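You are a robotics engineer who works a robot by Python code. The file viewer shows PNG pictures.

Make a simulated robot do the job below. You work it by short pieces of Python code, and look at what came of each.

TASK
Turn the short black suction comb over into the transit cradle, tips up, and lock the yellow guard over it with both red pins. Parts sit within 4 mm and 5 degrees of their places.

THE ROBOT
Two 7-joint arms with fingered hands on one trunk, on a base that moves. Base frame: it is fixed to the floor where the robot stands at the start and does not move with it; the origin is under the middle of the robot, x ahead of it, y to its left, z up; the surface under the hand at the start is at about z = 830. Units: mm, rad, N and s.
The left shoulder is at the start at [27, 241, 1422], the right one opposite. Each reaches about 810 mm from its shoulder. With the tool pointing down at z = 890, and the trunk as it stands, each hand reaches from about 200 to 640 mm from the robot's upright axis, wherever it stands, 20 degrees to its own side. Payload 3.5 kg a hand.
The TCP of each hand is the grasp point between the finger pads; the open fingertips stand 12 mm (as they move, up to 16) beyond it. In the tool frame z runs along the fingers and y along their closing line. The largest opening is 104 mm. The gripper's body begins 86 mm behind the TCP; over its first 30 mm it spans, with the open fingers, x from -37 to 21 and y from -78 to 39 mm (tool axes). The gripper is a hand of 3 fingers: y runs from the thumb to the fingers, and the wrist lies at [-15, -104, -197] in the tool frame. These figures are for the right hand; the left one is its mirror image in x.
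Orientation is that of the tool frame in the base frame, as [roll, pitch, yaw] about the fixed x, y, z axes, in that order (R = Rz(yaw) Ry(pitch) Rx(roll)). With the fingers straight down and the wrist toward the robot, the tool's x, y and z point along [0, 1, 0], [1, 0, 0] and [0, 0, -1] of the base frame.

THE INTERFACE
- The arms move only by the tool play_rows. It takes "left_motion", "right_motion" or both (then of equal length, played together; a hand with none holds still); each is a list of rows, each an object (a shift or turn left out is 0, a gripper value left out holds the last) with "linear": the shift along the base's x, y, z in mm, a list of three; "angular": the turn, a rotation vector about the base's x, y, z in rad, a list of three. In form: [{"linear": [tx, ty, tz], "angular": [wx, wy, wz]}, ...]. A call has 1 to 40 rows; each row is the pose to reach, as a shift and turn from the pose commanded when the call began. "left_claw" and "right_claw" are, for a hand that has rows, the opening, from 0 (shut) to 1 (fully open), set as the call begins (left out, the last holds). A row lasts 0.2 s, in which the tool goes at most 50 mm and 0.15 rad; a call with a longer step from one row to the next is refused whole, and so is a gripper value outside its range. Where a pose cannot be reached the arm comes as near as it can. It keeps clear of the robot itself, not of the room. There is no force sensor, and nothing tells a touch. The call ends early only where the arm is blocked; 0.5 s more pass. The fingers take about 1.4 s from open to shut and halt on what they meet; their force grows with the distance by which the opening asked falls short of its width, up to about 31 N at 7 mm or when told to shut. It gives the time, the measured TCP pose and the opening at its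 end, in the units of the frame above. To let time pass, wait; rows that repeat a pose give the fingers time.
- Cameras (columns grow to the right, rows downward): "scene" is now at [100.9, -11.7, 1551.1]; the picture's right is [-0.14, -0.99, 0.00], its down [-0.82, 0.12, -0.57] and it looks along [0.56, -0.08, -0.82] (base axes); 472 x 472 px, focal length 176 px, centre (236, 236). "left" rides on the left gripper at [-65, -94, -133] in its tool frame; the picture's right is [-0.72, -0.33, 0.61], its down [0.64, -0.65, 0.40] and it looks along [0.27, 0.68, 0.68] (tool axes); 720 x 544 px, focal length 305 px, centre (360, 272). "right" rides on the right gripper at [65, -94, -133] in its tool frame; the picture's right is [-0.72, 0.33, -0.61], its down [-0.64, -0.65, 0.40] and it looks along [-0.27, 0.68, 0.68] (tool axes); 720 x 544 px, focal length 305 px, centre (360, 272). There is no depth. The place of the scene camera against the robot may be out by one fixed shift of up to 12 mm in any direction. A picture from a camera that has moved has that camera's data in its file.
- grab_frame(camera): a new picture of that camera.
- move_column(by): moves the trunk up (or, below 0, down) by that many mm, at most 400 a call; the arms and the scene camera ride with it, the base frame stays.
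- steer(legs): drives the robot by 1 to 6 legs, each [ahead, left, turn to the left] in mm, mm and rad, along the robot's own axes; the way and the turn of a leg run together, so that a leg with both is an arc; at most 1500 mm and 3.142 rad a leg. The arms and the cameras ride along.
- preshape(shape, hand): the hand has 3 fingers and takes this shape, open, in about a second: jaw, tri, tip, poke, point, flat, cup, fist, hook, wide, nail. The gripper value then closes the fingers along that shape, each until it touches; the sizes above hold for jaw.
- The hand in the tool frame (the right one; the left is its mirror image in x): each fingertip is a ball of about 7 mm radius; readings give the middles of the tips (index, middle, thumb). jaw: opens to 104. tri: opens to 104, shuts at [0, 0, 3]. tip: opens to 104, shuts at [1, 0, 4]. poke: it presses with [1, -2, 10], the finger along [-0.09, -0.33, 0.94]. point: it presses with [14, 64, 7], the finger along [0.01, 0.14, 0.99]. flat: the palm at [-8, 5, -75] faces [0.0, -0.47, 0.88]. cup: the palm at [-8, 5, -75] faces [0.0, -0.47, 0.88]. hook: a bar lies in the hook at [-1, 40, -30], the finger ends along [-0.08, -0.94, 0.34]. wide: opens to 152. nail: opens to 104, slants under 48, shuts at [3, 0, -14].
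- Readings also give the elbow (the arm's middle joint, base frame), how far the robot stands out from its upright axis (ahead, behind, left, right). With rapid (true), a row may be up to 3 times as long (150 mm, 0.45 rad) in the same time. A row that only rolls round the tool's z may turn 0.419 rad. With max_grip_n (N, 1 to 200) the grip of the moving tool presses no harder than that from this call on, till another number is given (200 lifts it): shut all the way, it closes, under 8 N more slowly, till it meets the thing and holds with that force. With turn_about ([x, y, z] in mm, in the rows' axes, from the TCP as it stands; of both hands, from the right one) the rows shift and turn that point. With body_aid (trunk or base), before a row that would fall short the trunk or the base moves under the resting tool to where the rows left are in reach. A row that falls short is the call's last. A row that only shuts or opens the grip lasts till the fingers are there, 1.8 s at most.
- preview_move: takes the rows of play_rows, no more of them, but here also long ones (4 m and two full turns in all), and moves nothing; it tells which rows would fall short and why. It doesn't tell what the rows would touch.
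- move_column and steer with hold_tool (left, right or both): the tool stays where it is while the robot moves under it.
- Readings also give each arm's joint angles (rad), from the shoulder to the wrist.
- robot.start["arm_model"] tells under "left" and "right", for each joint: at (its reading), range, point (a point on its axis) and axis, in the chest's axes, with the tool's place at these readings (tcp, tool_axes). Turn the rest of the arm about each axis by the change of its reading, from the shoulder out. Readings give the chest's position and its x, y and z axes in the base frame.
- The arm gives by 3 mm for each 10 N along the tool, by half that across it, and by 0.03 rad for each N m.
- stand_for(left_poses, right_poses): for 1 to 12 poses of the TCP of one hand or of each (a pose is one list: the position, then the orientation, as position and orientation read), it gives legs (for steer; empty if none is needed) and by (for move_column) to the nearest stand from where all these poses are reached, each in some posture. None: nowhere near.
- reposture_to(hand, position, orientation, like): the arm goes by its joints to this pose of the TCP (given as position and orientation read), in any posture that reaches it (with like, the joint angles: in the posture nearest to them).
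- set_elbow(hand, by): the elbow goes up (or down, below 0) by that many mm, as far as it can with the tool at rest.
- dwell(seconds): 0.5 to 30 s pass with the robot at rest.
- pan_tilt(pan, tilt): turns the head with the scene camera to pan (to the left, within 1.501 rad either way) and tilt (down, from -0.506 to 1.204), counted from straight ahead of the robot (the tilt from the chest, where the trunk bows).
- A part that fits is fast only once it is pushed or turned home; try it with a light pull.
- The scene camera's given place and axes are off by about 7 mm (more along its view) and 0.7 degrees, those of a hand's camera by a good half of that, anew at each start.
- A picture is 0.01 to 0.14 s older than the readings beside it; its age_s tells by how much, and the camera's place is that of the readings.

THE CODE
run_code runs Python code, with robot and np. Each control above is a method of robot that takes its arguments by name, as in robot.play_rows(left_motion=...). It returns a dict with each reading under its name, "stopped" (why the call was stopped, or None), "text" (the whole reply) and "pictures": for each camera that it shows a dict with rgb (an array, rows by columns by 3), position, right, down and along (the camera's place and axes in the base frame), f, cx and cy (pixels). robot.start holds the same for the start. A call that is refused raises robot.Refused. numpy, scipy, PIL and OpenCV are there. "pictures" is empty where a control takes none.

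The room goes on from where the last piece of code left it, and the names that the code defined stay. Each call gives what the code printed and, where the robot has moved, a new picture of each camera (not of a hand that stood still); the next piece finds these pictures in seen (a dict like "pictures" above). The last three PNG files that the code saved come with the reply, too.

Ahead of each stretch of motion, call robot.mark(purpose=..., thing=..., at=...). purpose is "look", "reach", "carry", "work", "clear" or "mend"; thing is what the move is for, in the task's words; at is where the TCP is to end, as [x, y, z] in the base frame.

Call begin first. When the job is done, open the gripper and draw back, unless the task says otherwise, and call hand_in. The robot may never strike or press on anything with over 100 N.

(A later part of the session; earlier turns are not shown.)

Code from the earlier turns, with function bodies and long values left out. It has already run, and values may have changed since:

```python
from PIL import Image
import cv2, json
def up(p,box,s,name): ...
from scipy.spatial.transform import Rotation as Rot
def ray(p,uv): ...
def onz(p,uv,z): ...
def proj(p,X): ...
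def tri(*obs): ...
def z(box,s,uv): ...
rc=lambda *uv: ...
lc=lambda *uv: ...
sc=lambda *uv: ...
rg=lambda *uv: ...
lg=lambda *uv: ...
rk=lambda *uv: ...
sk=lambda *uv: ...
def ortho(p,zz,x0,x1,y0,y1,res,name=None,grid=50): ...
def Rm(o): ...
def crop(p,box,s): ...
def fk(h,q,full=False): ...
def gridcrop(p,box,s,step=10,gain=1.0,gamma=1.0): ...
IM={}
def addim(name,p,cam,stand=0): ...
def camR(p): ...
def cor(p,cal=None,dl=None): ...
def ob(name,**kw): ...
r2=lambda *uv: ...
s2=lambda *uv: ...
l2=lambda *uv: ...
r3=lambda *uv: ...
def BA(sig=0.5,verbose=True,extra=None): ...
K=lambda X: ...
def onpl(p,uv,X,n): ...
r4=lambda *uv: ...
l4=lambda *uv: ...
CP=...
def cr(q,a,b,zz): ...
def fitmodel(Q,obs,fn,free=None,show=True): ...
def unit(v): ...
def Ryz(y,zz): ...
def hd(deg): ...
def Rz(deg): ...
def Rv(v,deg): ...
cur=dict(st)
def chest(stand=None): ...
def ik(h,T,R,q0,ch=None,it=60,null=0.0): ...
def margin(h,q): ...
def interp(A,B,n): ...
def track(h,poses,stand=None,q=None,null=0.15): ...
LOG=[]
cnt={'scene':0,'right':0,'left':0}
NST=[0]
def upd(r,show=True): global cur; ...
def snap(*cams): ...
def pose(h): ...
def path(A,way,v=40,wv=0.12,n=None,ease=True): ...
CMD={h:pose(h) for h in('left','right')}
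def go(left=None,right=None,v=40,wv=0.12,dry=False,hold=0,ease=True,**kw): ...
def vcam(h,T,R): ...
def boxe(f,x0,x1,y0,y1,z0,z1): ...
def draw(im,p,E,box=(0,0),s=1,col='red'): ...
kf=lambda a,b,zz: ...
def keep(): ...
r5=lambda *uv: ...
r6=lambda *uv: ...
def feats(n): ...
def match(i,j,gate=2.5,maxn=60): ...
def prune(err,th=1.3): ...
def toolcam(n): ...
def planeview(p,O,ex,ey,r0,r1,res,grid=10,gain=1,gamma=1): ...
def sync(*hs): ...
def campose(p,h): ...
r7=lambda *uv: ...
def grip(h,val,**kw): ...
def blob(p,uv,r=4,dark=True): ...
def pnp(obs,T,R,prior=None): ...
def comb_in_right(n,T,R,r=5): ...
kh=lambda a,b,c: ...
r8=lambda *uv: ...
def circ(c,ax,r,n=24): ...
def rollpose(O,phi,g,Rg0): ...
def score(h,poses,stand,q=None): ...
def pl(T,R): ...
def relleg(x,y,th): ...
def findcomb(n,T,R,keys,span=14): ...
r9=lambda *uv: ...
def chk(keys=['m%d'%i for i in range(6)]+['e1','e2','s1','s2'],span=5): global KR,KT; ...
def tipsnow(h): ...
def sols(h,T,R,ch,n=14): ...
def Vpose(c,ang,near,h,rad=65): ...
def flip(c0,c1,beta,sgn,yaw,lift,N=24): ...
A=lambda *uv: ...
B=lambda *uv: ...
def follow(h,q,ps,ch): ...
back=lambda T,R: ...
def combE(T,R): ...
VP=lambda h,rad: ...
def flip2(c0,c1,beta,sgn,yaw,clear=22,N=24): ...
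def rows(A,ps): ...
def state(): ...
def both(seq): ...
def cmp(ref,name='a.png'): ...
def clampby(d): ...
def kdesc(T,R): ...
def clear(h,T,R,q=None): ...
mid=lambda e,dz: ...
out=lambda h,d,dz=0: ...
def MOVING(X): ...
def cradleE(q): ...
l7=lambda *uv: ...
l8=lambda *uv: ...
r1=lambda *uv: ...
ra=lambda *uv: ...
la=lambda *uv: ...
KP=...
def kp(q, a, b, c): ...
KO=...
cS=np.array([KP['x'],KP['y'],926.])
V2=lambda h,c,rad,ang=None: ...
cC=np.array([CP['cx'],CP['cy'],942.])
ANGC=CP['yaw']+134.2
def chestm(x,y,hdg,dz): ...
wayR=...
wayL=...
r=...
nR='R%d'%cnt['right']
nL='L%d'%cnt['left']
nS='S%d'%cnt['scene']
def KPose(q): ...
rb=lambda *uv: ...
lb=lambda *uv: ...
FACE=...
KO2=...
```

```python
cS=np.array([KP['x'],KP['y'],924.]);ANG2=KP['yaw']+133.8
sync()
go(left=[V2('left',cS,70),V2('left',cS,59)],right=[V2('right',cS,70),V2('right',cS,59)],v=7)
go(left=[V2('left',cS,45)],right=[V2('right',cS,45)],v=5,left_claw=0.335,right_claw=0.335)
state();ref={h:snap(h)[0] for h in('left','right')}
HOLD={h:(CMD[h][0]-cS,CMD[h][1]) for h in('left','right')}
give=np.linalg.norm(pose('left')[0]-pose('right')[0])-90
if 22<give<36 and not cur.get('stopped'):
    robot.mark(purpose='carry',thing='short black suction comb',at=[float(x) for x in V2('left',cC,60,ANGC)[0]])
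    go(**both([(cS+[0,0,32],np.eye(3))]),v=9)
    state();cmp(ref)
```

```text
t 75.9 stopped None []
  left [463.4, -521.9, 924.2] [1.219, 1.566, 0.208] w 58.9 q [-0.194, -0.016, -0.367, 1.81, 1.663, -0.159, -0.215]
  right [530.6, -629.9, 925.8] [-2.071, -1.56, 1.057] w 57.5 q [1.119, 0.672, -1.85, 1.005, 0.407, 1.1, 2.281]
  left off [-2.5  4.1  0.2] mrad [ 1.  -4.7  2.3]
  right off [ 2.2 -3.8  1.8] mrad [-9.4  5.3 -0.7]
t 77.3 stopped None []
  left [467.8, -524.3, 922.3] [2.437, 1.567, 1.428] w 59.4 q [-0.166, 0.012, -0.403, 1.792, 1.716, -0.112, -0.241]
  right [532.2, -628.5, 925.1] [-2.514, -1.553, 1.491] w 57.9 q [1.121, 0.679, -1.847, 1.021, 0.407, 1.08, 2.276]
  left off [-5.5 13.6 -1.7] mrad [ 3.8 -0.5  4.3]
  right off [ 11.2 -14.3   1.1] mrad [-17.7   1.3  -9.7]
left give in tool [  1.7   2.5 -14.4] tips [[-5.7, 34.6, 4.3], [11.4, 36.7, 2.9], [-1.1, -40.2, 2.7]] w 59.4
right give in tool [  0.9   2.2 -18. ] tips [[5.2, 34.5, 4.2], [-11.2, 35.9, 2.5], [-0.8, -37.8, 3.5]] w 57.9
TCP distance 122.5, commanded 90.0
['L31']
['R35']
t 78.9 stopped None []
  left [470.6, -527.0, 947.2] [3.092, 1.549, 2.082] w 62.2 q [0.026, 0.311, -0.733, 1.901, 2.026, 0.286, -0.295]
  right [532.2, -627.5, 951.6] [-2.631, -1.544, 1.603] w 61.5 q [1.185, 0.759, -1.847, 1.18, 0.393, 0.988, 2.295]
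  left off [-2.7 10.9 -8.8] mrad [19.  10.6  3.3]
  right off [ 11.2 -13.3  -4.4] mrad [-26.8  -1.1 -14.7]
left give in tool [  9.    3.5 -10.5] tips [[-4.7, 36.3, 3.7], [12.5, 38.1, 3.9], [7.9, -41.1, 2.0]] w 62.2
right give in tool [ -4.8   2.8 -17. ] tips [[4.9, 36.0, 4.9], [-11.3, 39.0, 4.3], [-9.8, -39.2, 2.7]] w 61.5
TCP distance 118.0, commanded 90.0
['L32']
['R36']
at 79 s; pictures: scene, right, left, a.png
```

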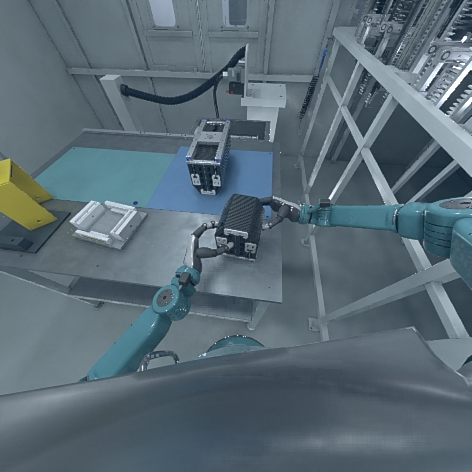

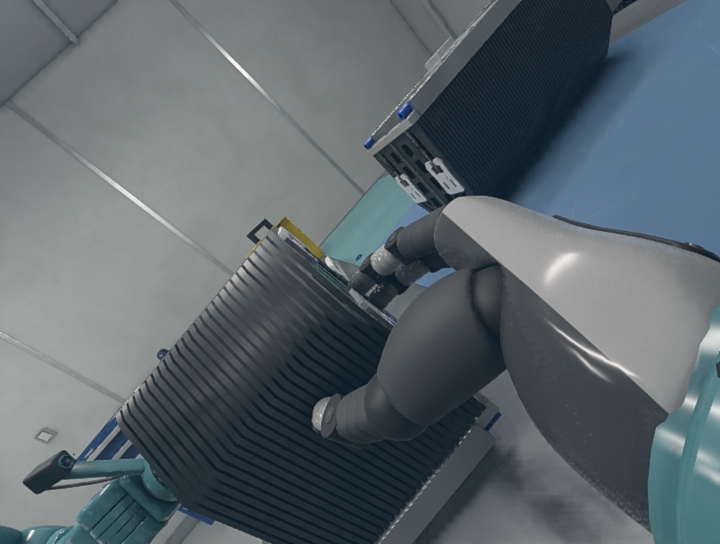

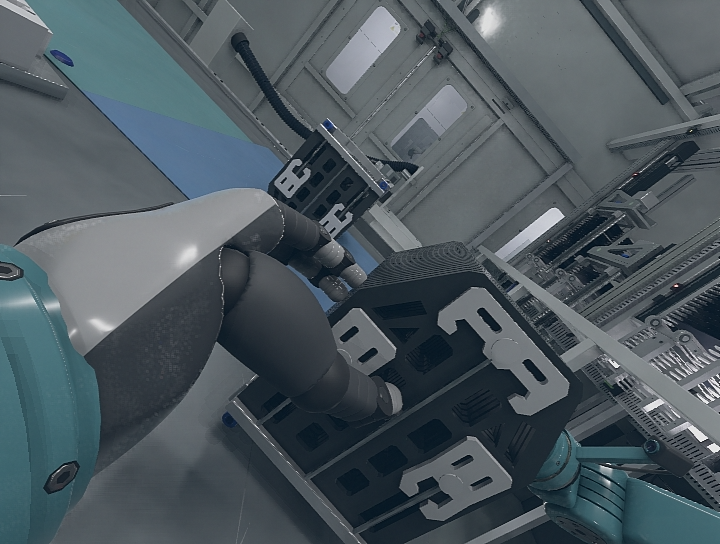

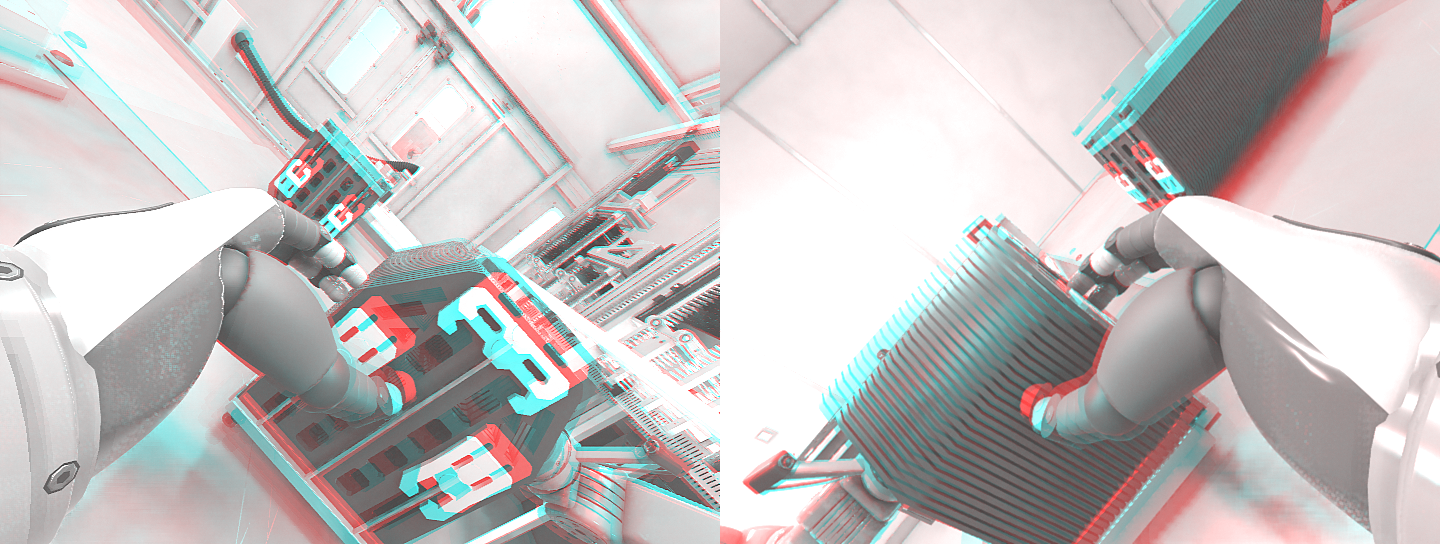

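```python
keep()
print(cnt)
n=snap('left'); print(n)
n2=snap('right'); n3=snap('scene'); print(n2,n3)
state()
print(CMD); print(HOLD)
import inspect
```

```text
{'scene': 25, 'right': 37, 'left': 33}
['L34']
['L34']
['R38']
['S26']
['R38'] ['S26']
left give in tool [  9.    3.5 -10.5] tips [[-4.7, 36.3, 3.7], [12.5, 38.1, 3.9], [7.9, -41.1, 2.0]] w 62.2
right give in tool [ -4.8   2.8 -17. ] tips [[4.9, 36.0, 4.9], [-11.3, 39.0, 4.3], [-9.8, -39.2, 2.7]] w 61.5
TCP distance 118.0, commanded 90.0
{'left': (array([ 473.3, -537.9,  956. ]), array([[ 0. ,  0.8,  0.5],
       [ 0. ,  0.5, -0.8],
       [-1. ,  0. ,  0. ]])), 'right': (array([ 521. , -614.2,  956. ]), array([[ 0. ,  0.8, -0.5],
       [-0. ,  0.5,  0.8],
       [ 1. , -0. ,  0. ]]))}
{'left': (array([-23.8,  38.2,   0. ]), array([[ 0. ,  0.8,  0.5],
       [ 0. ,  0.5, -0.8],
       [-1. ,  0. ,  0. ]])), 'right': (array([ 23.8, -38.2,   0. ]), array([[ 0. ,  0.8, -0.5],
       [ 0. ,  0.5,  0.8],
       [ 1. ,  0. ,  0. ]]))}
at 79 s; pictures: none, as the robot has not moved
```

```python
for n in ('L34','R38','S26'):
    Image.fromarray((np.clip(IM[n]['rgb']/255*1.5,0,1)**.7*255).astype(np.uint8)).resize((int(IM[n]['rgb'].shape[1]*1.6),int(IM[n]['rgb'].shape[0]*1.6)),Image.LANCZOS).save(n+'.png')
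print(FACE,KP,CP,cC,ANGC,ANG2)
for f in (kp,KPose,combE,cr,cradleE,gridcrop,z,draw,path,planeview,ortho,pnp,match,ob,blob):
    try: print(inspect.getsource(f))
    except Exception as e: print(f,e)
```

```text
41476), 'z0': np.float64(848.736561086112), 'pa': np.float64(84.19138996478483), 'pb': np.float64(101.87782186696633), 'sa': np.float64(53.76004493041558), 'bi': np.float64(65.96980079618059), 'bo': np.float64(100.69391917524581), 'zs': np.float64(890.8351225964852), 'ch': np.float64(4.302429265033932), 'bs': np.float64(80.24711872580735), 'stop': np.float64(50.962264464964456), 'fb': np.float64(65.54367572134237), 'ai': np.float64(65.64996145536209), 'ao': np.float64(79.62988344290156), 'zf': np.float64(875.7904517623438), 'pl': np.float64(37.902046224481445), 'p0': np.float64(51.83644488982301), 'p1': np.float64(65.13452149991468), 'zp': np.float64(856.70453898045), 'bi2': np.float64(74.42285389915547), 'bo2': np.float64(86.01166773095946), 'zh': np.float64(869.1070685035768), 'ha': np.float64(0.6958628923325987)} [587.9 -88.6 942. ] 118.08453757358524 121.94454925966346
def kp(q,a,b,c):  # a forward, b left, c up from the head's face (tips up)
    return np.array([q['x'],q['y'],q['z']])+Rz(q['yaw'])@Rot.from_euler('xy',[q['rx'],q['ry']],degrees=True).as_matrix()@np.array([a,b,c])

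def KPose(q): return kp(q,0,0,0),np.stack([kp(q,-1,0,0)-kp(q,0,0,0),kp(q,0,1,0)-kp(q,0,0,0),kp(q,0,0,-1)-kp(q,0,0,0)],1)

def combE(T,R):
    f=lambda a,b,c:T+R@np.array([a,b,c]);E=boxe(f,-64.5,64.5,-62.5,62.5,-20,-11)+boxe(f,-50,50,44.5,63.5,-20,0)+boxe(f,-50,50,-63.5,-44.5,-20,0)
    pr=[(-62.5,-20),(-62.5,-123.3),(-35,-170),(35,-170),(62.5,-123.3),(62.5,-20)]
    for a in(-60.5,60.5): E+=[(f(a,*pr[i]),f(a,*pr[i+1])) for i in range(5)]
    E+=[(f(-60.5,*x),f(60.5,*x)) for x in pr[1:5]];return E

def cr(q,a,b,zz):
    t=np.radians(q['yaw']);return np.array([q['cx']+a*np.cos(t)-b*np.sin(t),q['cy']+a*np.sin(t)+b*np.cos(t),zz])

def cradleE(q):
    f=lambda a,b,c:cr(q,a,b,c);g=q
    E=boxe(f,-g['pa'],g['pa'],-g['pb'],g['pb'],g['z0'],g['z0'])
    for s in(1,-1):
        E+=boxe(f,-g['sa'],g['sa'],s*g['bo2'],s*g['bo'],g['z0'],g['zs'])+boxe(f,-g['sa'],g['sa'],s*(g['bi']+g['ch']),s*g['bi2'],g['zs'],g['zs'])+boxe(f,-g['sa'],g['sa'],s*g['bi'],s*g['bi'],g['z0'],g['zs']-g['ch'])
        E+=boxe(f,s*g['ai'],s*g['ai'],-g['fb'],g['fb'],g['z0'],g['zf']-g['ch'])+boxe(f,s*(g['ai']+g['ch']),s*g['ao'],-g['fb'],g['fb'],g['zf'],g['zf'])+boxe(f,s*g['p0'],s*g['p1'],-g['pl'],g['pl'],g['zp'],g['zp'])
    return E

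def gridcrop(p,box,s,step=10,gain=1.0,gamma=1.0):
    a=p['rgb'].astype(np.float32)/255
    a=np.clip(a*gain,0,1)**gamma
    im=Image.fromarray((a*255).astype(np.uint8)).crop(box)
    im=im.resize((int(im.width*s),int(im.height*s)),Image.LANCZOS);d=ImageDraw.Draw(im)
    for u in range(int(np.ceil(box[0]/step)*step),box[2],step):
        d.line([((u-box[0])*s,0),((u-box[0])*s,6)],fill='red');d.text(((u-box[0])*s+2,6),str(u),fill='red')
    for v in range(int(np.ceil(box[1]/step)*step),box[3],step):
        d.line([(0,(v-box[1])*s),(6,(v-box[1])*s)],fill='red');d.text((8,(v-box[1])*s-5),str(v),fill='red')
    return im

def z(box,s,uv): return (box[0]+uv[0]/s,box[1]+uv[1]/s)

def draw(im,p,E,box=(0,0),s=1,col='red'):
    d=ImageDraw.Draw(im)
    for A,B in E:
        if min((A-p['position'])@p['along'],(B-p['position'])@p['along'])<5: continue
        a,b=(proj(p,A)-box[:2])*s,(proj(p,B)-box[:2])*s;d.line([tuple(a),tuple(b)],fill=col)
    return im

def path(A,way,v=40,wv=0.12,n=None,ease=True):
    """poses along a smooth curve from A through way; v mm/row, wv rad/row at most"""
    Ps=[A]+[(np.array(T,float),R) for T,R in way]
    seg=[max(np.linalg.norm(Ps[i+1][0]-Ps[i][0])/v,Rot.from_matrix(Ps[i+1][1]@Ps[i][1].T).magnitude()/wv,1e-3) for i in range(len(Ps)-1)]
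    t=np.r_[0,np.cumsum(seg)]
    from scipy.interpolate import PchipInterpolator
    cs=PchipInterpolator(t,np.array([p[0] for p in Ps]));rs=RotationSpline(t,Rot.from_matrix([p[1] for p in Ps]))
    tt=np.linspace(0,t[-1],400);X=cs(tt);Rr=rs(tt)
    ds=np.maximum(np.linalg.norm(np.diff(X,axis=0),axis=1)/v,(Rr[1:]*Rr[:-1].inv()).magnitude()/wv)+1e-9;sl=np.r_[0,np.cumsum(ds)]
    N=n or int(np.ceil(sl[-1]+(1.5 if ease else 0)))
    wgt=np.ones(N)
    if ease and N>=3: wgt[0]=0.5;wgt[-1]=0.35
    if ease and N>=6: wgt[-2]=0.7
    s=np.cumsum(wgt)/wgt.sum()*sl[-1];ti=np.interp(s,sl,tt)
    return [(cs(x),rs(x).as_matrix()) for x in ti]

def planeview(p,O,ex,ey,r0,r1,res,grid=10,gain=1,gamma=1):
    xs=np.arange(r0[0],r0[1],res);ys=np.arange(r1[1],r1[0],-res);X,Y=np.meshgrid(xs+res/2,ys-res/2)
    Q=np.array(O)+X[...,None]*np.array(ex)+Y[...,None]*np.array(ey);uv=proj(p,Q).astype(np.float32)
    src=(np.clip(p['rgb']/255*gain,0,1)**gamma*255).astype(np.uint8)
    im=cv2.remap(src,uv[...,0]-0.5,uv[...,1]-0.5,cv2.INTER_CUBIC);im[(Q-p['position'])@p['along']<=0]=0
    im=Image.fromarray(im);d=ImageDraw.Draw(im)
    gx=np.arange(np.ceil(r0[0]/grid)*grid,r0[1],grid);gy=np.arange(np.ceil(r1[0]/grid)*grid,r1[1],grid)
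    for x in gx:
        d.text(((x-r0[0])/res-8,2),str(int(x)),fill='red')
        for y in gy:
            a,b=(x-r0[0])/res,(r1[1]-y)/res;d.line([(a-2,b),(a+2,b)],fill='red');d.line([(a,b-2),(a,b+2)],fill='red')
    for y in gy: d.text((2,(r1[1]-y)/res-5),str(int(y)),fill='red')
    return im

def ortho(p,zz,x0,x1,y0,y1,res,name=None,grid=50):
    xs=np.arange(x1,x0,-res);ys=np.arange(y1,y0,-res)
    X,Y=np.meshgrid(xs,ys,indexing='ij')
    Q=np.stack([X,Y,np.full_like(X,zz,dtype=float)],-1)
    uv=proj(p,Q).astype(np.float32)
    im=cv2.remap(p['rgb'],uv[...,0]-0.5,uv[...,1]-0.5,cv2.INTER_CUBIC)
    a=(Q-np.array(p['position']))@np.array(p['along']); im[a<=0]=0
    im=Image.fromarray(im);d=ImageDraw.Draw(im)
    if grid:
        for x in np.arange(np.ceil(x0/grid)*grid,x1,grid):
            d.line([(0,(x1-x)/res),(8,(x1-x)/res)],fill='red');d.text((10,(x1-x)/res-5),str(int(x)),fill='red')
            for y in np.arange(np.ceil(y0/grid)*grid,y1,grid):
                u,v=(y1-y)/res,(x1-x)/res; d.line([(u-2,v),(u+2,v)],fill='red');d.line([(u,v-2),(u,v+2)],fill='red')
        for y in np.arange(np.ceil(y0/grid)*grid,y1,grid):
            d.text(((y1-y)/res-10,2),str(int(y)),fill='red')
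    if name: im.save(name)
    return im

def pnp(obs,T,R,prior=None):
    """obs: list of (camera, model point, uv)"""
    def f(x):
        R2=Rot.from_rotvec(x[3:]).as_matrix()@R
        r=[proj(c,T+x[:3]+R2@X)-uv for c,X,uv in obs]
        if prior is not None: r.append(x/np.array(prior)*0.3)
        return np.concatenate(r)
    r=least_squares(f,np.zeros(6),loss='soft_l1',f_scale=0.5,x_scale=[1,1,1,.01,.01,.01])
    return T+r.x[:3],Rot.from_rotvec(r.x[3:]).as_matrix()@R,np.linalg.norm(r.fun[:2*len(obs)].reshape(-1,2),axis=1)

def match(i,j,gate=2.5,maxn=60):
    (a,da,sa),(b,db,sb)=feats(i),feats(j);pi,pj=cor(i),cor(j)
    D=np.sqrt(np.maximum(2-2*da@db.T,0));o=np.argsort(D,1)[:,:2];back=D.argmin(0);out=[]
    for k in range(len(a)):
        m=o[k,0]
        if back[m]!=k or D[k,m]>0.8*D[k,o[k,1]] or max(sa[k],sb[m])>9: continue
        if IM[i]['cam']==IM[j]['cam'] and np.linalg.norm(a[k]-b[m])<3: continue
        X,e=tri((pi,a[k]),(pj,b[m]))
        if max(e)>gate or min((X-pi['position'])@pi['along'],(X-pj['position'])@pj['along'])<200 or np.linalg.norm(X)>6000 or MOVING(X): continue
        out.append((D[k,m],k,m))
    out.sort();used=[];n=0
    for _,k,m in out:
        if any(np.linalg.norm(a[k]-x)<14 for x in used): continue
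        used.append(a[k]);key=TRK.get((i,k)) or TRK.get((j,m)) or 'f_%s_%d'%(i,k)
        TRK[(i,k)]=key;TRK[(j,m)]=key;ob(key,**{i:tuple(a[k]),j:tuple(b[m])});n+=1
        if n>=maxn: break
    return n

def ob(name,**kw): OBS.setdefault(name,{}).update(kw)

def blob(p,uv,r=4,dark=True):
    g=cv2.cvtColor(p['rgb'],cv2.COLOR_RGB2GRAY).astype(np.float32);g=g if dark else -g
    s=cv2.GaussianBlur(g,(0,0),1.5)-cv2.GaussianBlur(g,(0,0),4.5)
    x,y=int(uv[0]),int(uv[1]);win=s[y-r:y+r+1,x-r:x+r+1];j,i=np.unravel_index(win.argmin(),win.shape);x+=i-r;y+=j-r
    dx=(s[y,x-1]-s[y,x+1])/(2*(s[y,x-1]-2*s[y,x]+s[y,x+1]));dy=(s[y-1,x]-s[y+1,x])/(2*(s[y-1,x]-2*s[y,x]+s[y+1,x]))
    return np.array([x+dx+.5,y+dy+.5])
at 79 s; pictures: L34.png, R38.png, S26.png
```

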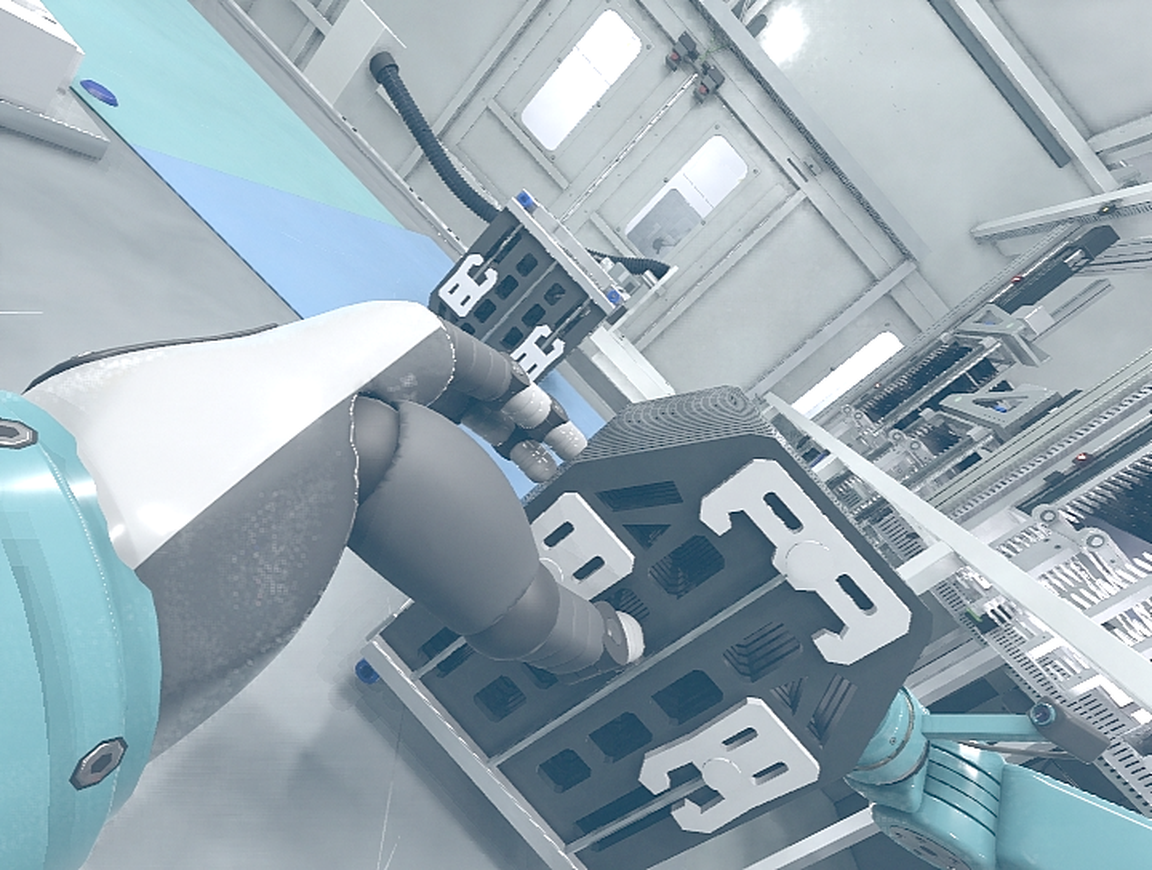

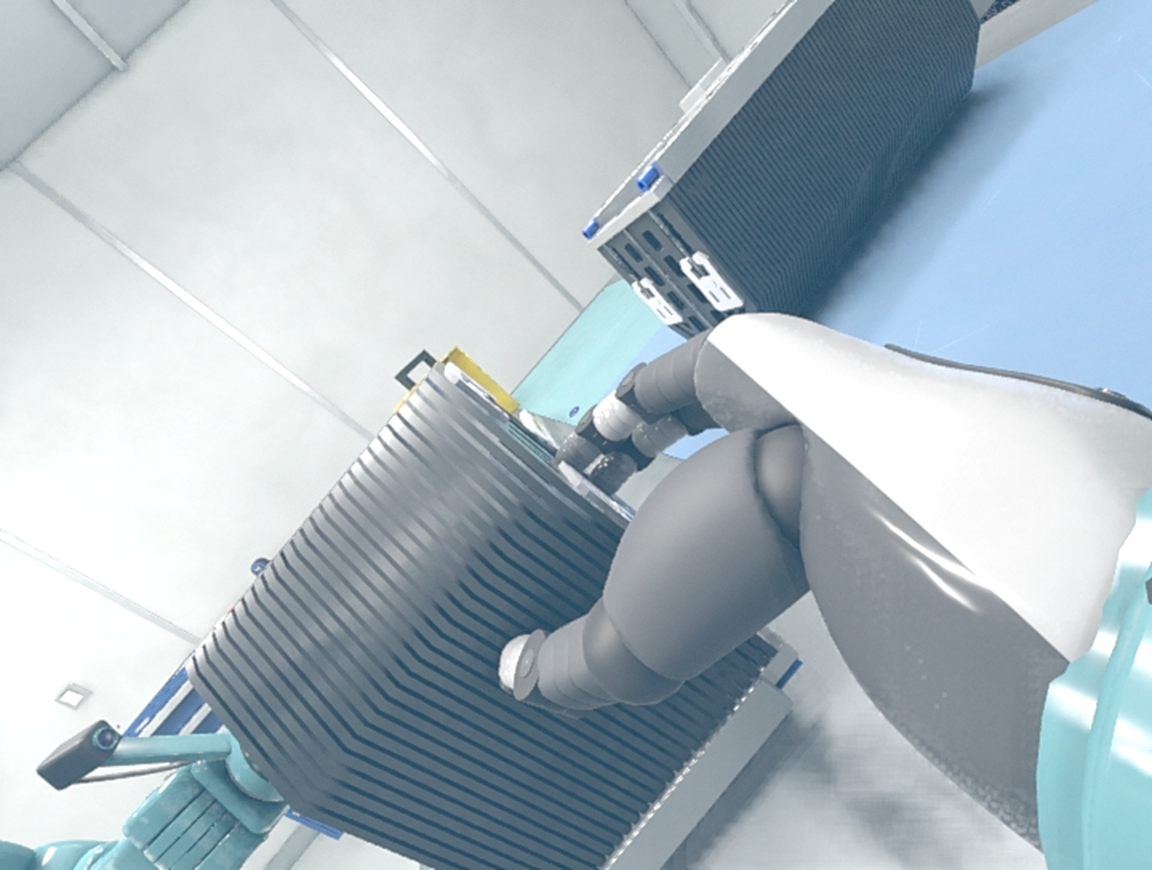

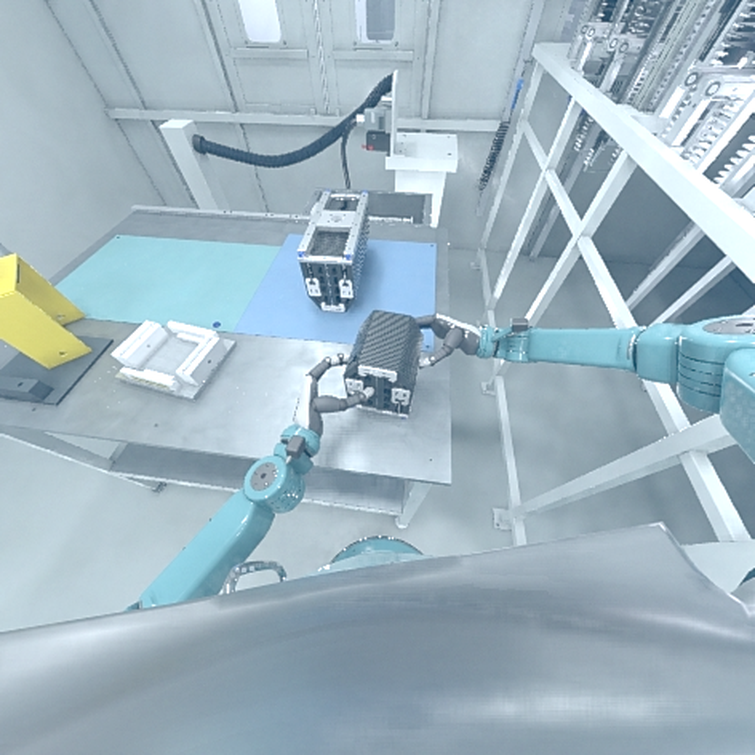

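```python
def kT(q): return kp(q,0,0,0),np.stack([kp(q,1,0,0)-kp(q,0,0,0),kp(q,0,1,0)-kp(q,0,0,0),kp(q,0,0,1)-kp(q,0,0,0)],1)
FP=[np.array(eval(e,{},dict(KP)),float) for uv,e in FACE]
def patch(n,T,R,X,half,res=0.25):
    s=np.arange(-half,half+1e-6,res);B,C=np.meshgrid(s,s)
    Q=T+(X+np.stack([0*B,B,C],-1))@R.T;uv=proj(cor(n),Q).astype(np.float32)
    g=cv2.cvtColor(IM[n]['rgb'],cv2.COLOR_RGB2GRAY).astype(np.float32)
    return cv2.remap(g,uv[...,0]-.5,uv[...,1]-.5,cv2.INTER_CUBIC)
T30,R30=kT(KP)
def facepose(n,T,R,rng=(14,4,2),show=True):
    for s in rng:
        obs=[];sc=[]
        for X in FP:
            a=patch('L30',T30,R30,X,11);b=patch(n,T,R,X,11+s)
            m=cv2.matchTemplate(b,a,cv2.TM_CCOEFF_NORMED);j,i=np.unravel_index(m.argmax(),m.shape);sc.append(m.max())
            if m.max()<0.75: continue
            d=np.array([0,i*.25-s,j*.25-s]);obs.append((cor(n),X,proj(cor(n),T+R@(X+d))))
        T,R,e=pnp(obs,T,R)
    if show: print(n,'scores',np.round(sc,2),'err',e.round(2));print('bottom centre',T,'yaw,pitch,roll',Rot.from_matrix(R).as_euler('ZYX',degrees=True))
    return T,R
T31,R31=facepose('L31',T30,R30)
TK,RK=facepose('L34',T30+[0,0,15],R30)
im=gridcrop(IM['L34'],(180,200,640,544),2.5,20,1.6,.7)
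draw(im,cor('L34'),combE(TK,RK@np.diag([-1,1,-1])),np.array([180,200]),2.5).save('a.png')
im=gridcrop(IM['R38'],(80,180,540,544),2.5,20,1.6,.7)
draw(im,cor('R38'),combE(TK,RK@np.diag([-1,1,-1])),np.array([80,180]),2.5).save('b.png')
```

```text
L31 scores [1.  1.  1.  0.8 1.  1.  1.  0.8 1.  1.  0.9 0.9 0.9] err [0.1 0.1 0.5 0.1 0.1 0.  0.1 0.4 0.  0.  0.  0.  0.1]
bottom centre [ 499.7 -577.4  829.5] yaw,pitch,roll [-12.   0.  -0.]
L34 scores [1.  1.  0.9 0.9 1.  1.  1.  0.8 0.9 0.9 0.9 0.6 0.9] err [0.1 0.  0.  0.5 0.1 0.1 0.  0.7 0.2 0.1 0.1 0.5]
bottom centre [ 504.3 -579.1  844.7] yaw,pitch,roll [-12.8  -1.9   0.6]
at 79 s; pictures: a.png, b.png
```

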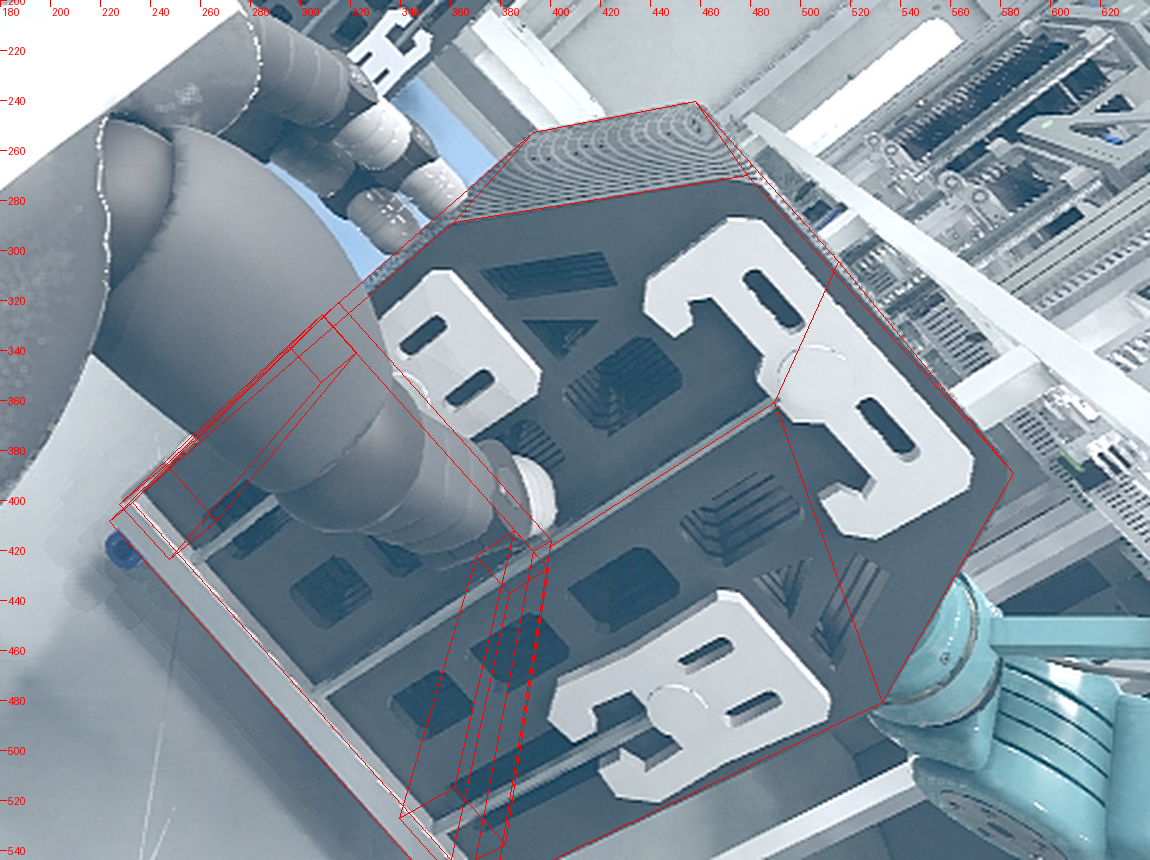

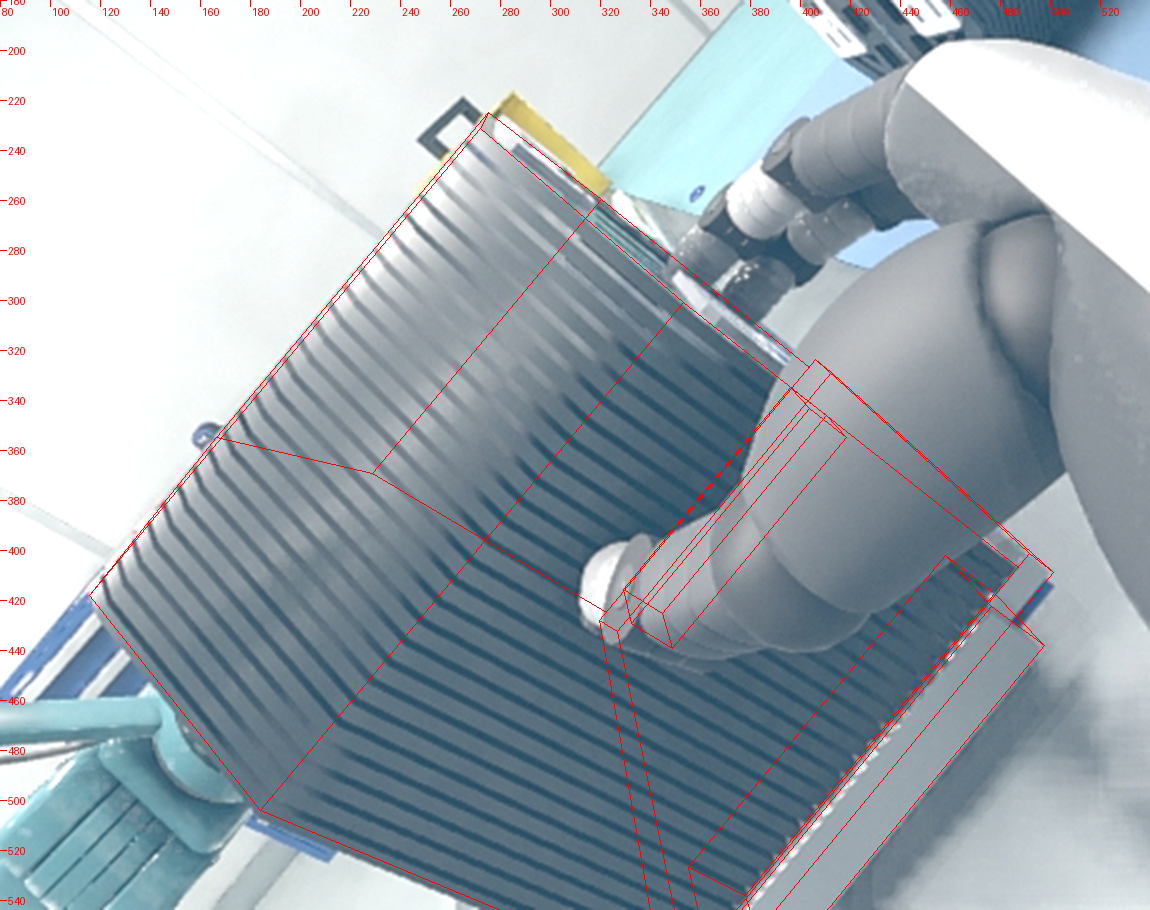

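```python
def inhand(T,R,h='left'):
    Th,Rh=pose(h);return Rh.T@(T-Th),Rh.T@R
REL=inhand(TK,RK);print(REL[0])
ML=Rz(-12.8)@RK.T
cH=cS+[0,0,100]
W=both([(cH,ML)])
r=go(**W,v=22,dry=True)
if 'short' not in r['text'] or True:
    print(r['text'])
```

```text
[101.1   0.7  64.2]
5 rows: every row is in reach
left fingertips at the last pose, as now bent (base frame): [[506.0, -523.0, 1029.0], [507.0, -522.0, 1012.0], [439.0, -562.0, 1018.0]]
right fingertips at the last pose, as now bent (base frame): [[551.0, -593.0, 1027.0], [553.0, -591.0, 1011.0], [487.0, -635.0, 1016.0]]
every row is in reach
left fingertips at the last pose, as now bent (base frame): [[506.0, -523.0, 1029.0], [507.0, -522.0, 1012.0], [439.0, -562.0, 1018.0]]
right fingertips at the last pose, as now bent (base frame): [[551.0, -593.0, 1027.0], [553.0, -591.0, 1011.0], [487.0, -635.0, 1016.0]]
at 79 s; pictures: scene
```

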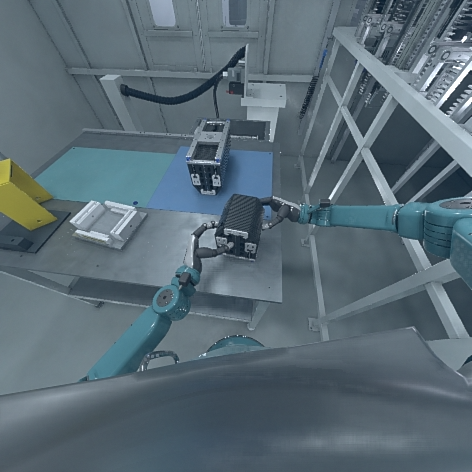

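```python
robot.mark(purpose='carry',thing='short black suction comb',at=[float(x) for x in W['left'][0][0]])
nm=go(**W,v=22)
state()
nL=[n for n in nm if n[0]=='L'] or snap('left')
nL=snap('left')
Th,Rh=pose('left')
TK,RK=facepose(nL[0],Th+Rh@REL[0],Rh@REL[1],rng=(8,3,2))
print(inhand(TK,RK)[0],REL[0])
```

```text
t 80.5 stopped None []
  left [472.7, -528.8, 1016.1] [-2.431, 1.528, 2.842] w 63.1 q [0.236, 0.457, -0.915, 2.136, 2.435, 0.613, -0.525]
  right [532.3, -628.1, 1017.5] [-1.74, -1.528, 0.709] w 62.1 q [1.332, 0.887, -1.855, 1.415, 0.37, 0.86, 2.419]
  left off [-0.6  9.1 -8.6] mrad [15.7  5.9  2.8]
  right off [ 11.4 -13.9  -5.8] mrad [-25.5  -2.7 -17.3]
left give in tool [ 8.8  4.5 -7.7] tips [[-5.4, 37.3, 3.7], [12.4, 39.4, 3.9], [7.6, -41.9, 2.2]] w 63.1
right give in tool [ -5.8   2.9 -17.7] tips [[5.1, 37.6, 4.0], [-11.3, 39.0, 4.3], [-8.9, -40.5, 2.0]] w 62.1
TCP distance 115.8, commanded 90.0
['L35']
['L36']
L36 scores [1.  1.  0.9 0.8 1.  1.  1.  0.7 0.9 0.7 0.6 0.9 0.9] err [0.  0.  0.2 0.2 0.1 0.  0.  0.  0.  0.1]
bottom centre [ 500.6 -580.   910.2] yaw,pitch,roll [-12.9  -0.1   0.2]
[104.   -0.7  61.6] [101.1   0.7  64.2]
at 80 s; pictures: scene, right, left
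```

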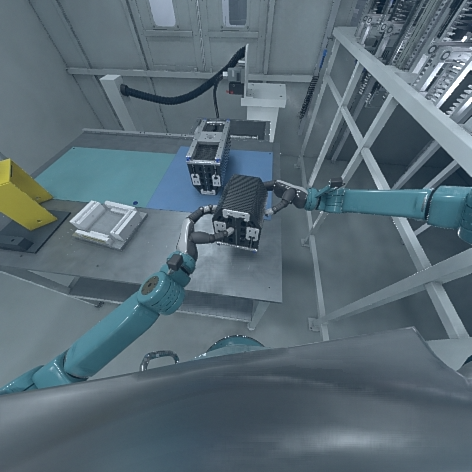

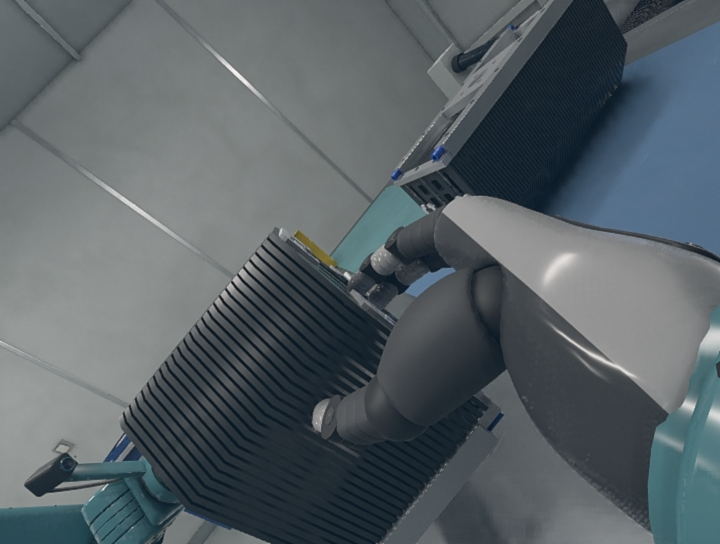

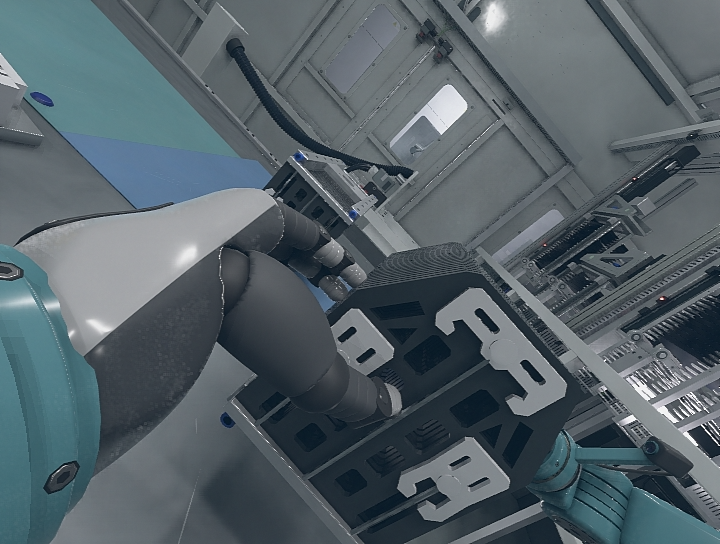

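```python
last=None
for r in LOG:
    if 'left_position' not in r or r.get('clock',0)<52 or r['clock']==last: continue
    last=r['clock'];L=np.array(r['left_position']);R_=np.array(r['right_position'])
    print(r['clock'],'d %.1f'%np.linalg.norm(L-R_),'zL',L[2],'zR',R_[2],'w',r['left_grip_width'],r['right_grip_width'],r.get('left_fingertips'),r.get('right_fingertips'))
print(cur['text'])
```

```text
53.1 d 115.1 zL 947.7 zR 990.1 w 66.2 64.2 [[-6.0, 44.3, 2.4], [12.3, 44.3, 3.9], [-4.8, -36.5, 2.7]] [[5.0, 35.5, 3.4], [-10.8, 35.1, 4.1], [-4.7, -47.7, 1.2]]
57.4 d 110.6 zL 964.9 zR 958.4 w 68.8 65.8 [[-4.1, 40.8, 3.6], [11.3, 44.5, 2.8], [3.7, -42.1, 3.2]] [[7.4, 37.7, 4.2], [-10.1, 39.4, 4.1], [3.5, -46.4, 2.7]]
58.6 d 111.7 zL 923.1 zR 916.6 w 68.8 66.3 [[-4.1, 40.8, 3.6], [11.8, 43.7, 4.5], [3.7, -42.1, 3.2]] [[7.4, 37.7, 4.2], [-10.0, 40.9, 3.1], [5.2, -45.2, 3.2]]
60.2 d 111.3 zL 903.1 zR 901.4 w 68.8 66.6 [[-6.2, 41.5, 2.7], [10.4, 43.3, 3.7], [7.0, -42.7, 1.3]] [[7.3, 39.7, 3.9], [-10.7, 41.0, 4.0], [-1.0, -44.9, 2.2]]
63.1 d 209.3 zL 920.8 zR 921.5 w 51.0 50.2 [[-6.6, 32.2, 4.1], [10.8, 33.5, 3.7], [0.4, -33.9, 2.4]] [[6.0, 30.9, 4.3], [-10.9, 32.1, 5.2], [-0.1, -33.4, 2.9]]
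68.5 d 259.4 zL 1060.3 zR 1090.1 w 56.0 55.8 [[-6.1, 35.0, 3.9], [11.7, 34.6, 3.5], [-0.3, -35.8, 3.0]] [[6.3, 35.0, 3.9], [-10.5, 35.0, 3.5], [0.3, -36.1, 3.4]]
71.0 d 257.1 zL 1061.1 zR 1090.2 w 56.0 55.8 [[-6.1, 35.0, 3.9], [11.7, 34.6, 3.5], [-0.3, -35.8, 3.0]] [[6.3, 35.0, 3.9], [-10.5, 35.0, 3.5], [0.3, -36.1, 3.4]]
74.2 d 171.7 zL 925.4 zR 926.2 w 56.0 55.8 [[-6.1, 35.0, 3.9], [11.7, 34.6, 3.5], [-0.3, -35.8, 3.0]] [[6.3, 35.0, 3.9], [-10.5, 35.0, 3.5], [0.3, -36.1, 3.4]]
75.9 d 127.2 zL 924.2 zR 925.8 w 58.9 57.5 [[-6.3, 36.5, 3.8], [10.9, 35.9, 4.4], [-0.7, -37.7, 3.0]] [[5.6, 36.2, 4.7], [-10.5, 35.0, 3.5], [-0.3, -37.6, 3.6]]
77.3 d 122.5 zL 922.3 zR 925.1 w 59.4 57.9 [[-5.7, 34.6, 4.3], [11.4, 36.7, 2.9], [-1.1, -40.2, 2.7]] [[5.2, 34.5, 4.2], [-11.2, 35.9, 2.5], [-0.8, -37.8, 3.5]]
78.9 d 118.0 zL 947.2 zR 951.6 w 62.2 61.5 [[-4.7, 36.3, 3.7], [12.5, 38.1, 3.9], [7.9, -41.1, 2.0]] [[4.9, 36.0, 4.9], [-11.3, 39.0, 4.3], [-9.8, -39.2, 2.7]]
80.5 d 115.8 zL 1016.1 zR 1017.5 w 63.1 62.1 [[-5.4, 37.3, 3.7], [12.4, 39.4, 3.9], [7.6, -41.9, 2.2]] [[5.1, 37.6, 4.0], [-11.3, 39.0, 4.3], [-8.9, -40.5, 2.0]]
taken
at 80 s; pictures: none, as the robot has not moved
```

```python
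REL=inhand(TK,RK)
clampby(2.5)
cH=cS+[0,0,106]
W=both([(cH,ML)])
robot.mark(purpose='carry',thing='short black suction comb',at=[float(x) for x in W['left'][0][0]])
nm=go(**W,v=4)
state()
def combnow(rng=(8,3,2)):
    global TK,RK,REL
    n=snap('left')[0];Th,Rh=pose('left')
    TK,RK=facepose(n,Th+Rh@REL[0],Rh@REL[1],rng=rng)
    new=inhand(TK,RK);print('in hand',new[0],'was',REL[0]);REL=new
    Tr,Rr=pose('right');print('tips over comb bottom',[[round(float((RK.T@(pose(h)[0]+pose(h)[1]@np.array(t)-TK))[2]),1) for t in cur[h+'_fingertips']] for h in('left','right')])
    return n
combnow()
```

```text
t 81.5 stopped None []
  left [473.6, -528.6, 1021.5] [-2.492, 1.527, 2.782] w 63.3 q [0.253, 0.461, -0.923, 2.154, 2.461, 0.637, -0.543]
  right [532.2, -629.0, 1024.5] [-1.75, -1.524, 0.716] w 62.5 q [1.344, 0.897, -1.855, 1.436, 0.368, 0.845, 2.428]
  left off [-1.1 11.4 -9.2] mrad [18.5  6.   3.7]
  right off [ 12.6 -16.9  -4.8] mrad [-28.5   0.  -20.3]
left give in tool [ 9.4  5.4 -9.9] tips [[-5.4, 37.3, 3.7], [12.4, 39.4, 3.9], [9.1, -41.8, 2.1]] w 63.3
right give in tool [ -4.9   2.4 -20.9] tips [[5.1, 37.6, 4.0], [-11.3, 39.0, 4.3], [-8.9, -40.5, 2.0]] w 62.5
TCP distance 116.3, commanded 85.0
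['L37']
L37 scores [1.  1.  0.9 0.8 1.  1.  1.  0.7 0.9 0.7 0.4 0.9 0.9] err [0. 0. 0. 0. 0. 0. 0. 0. 0. 0.]
bottom centre [ 501.9 -580.1  917. ] yaw,pitch,roll [-13.2  -0.3   0.3]
in hand [102.5  -0.7  62.3] was [104.   -0.7  61.6]
tips over comb bottom [[108.5, 90.7, 96.7], [110.6, 94.1, 100.7]]
at 82 s; pictures: scene, right, left
```

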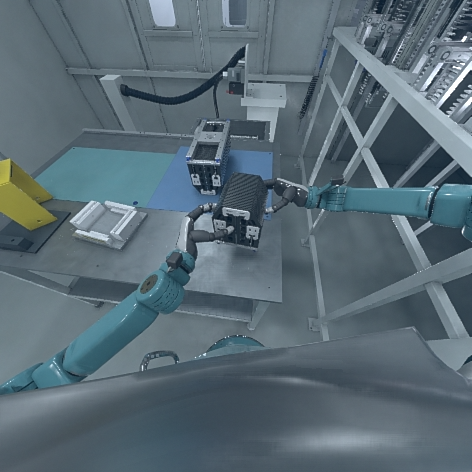

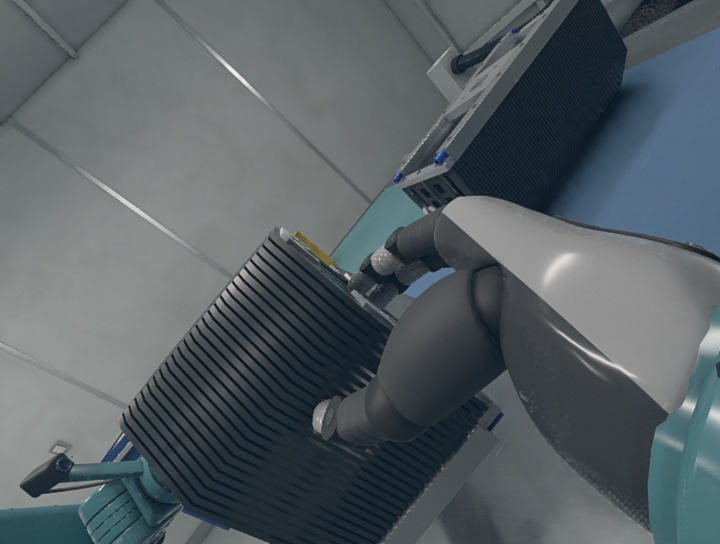

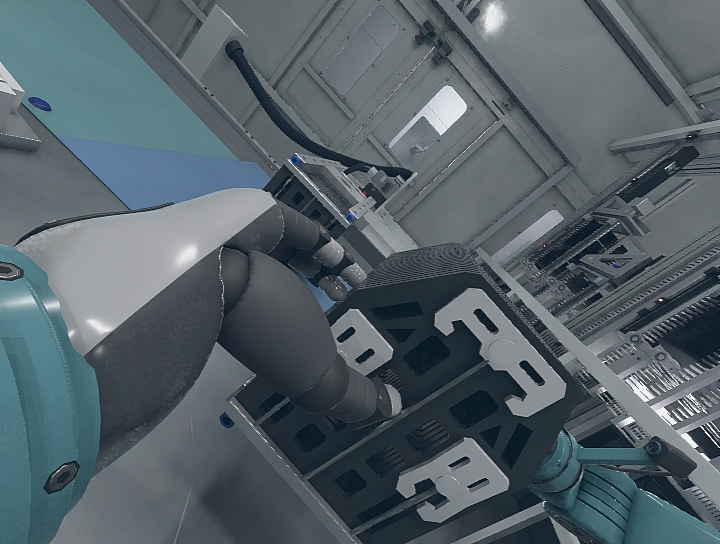

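```python
def baseP():
    x,y,h=cur['robot x, y, heading'];return np.array([x,y,0.]),Rz(np.degrees(h))
def drive(x,y,deg,**kw):
    global cH,ML
    b0,B0=baseP();r=robot.steer(legs=[relleg(x,y,deg)],**kw);NST[0]+=1;nm=upd(r);b1,B1=baseP();D=B1@B0.T
    for h in CMD: CMD[h]=(b1+D@(CMD[h][0]-b0),D@CMD[h][1])
    cH=b1+D@(cH-b0);ML=D@ML
    print(cur['robot x, y, heading'],r['stopped']);return nm
b0,B0=baseP();dy=CP['yaw']+13.1
tb=np.array([CP['cx'],CP['cy'],0])-Rz(dy)@(np.r_[TK[:2],0]-b0);th=np.degrees(cur['robot x, y, heading'][2])+dy
print(tb,th,cur['left_elbow'],cur['right_elbow'])
robot.mark(purpose='carry',thing='short black suction comb',at=[float(x) for x in tb+Rz(dy)@(pose('left')[0]-b0)])
drive(tb[0],tb[1],th)
state();combnow()
```

```text
[124.  -54.2   0. ] 5.177834043956013 [102.0, -204.3, 966.8] [351.5, -991.3, 1165.4]
t 84.7 stopped None []
  left [561.4, -37.2, 1022.4] [-2.53, 1.527, 2.692] w 63.5 q [0.253, 0.461, -0.923, 2.154, 2.459, 0.637, -0.543]
  right [617.7, -137.9, 1024.1] [-1.736, -1.524, 0.65] w 62.4 q [1.344, 0.897, -1.855, 1.438, 0.368, 0.843, 2.428]
[125.1, -59.3, 0.084] None
left give in tool [  8.7   6.7 -16.6] tips [[-5.4, 37.3, 3.7], [12.4, 39.4, 3.9], [9.1, -41.8, 2.1]] w 63.5
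right give in tool [ -5.    8.  -13.3] tips [[5.1, 37.6, 4.0], [-11.3, 39.0, 4.3], [-8.9, -40.5, 2.0]] w 62.4
TCP distance 115.4, commanded 85.0
['L38']
L38 scores [1.  1.  0.9 0.9 1.  1.  0.9 0.7 0.9 0.8 0.9 0.9 0.9] err [0. 0. 0. 0. 0. 0. 0. 0. 0. 0. 0. 0.]
bottom centre [587.9 -88.3 916.4] yaw,pitch,roll [-15.9  -0.2   0.4]
in hand [103.8   0.8  61.3] was [102.5  -0.7  62.3]
tips over comb bottom [[109.9, 92.0, 98.0], [110.9, 94.4, 101.0]]
at 85 s; pictures: scene, right, left
```

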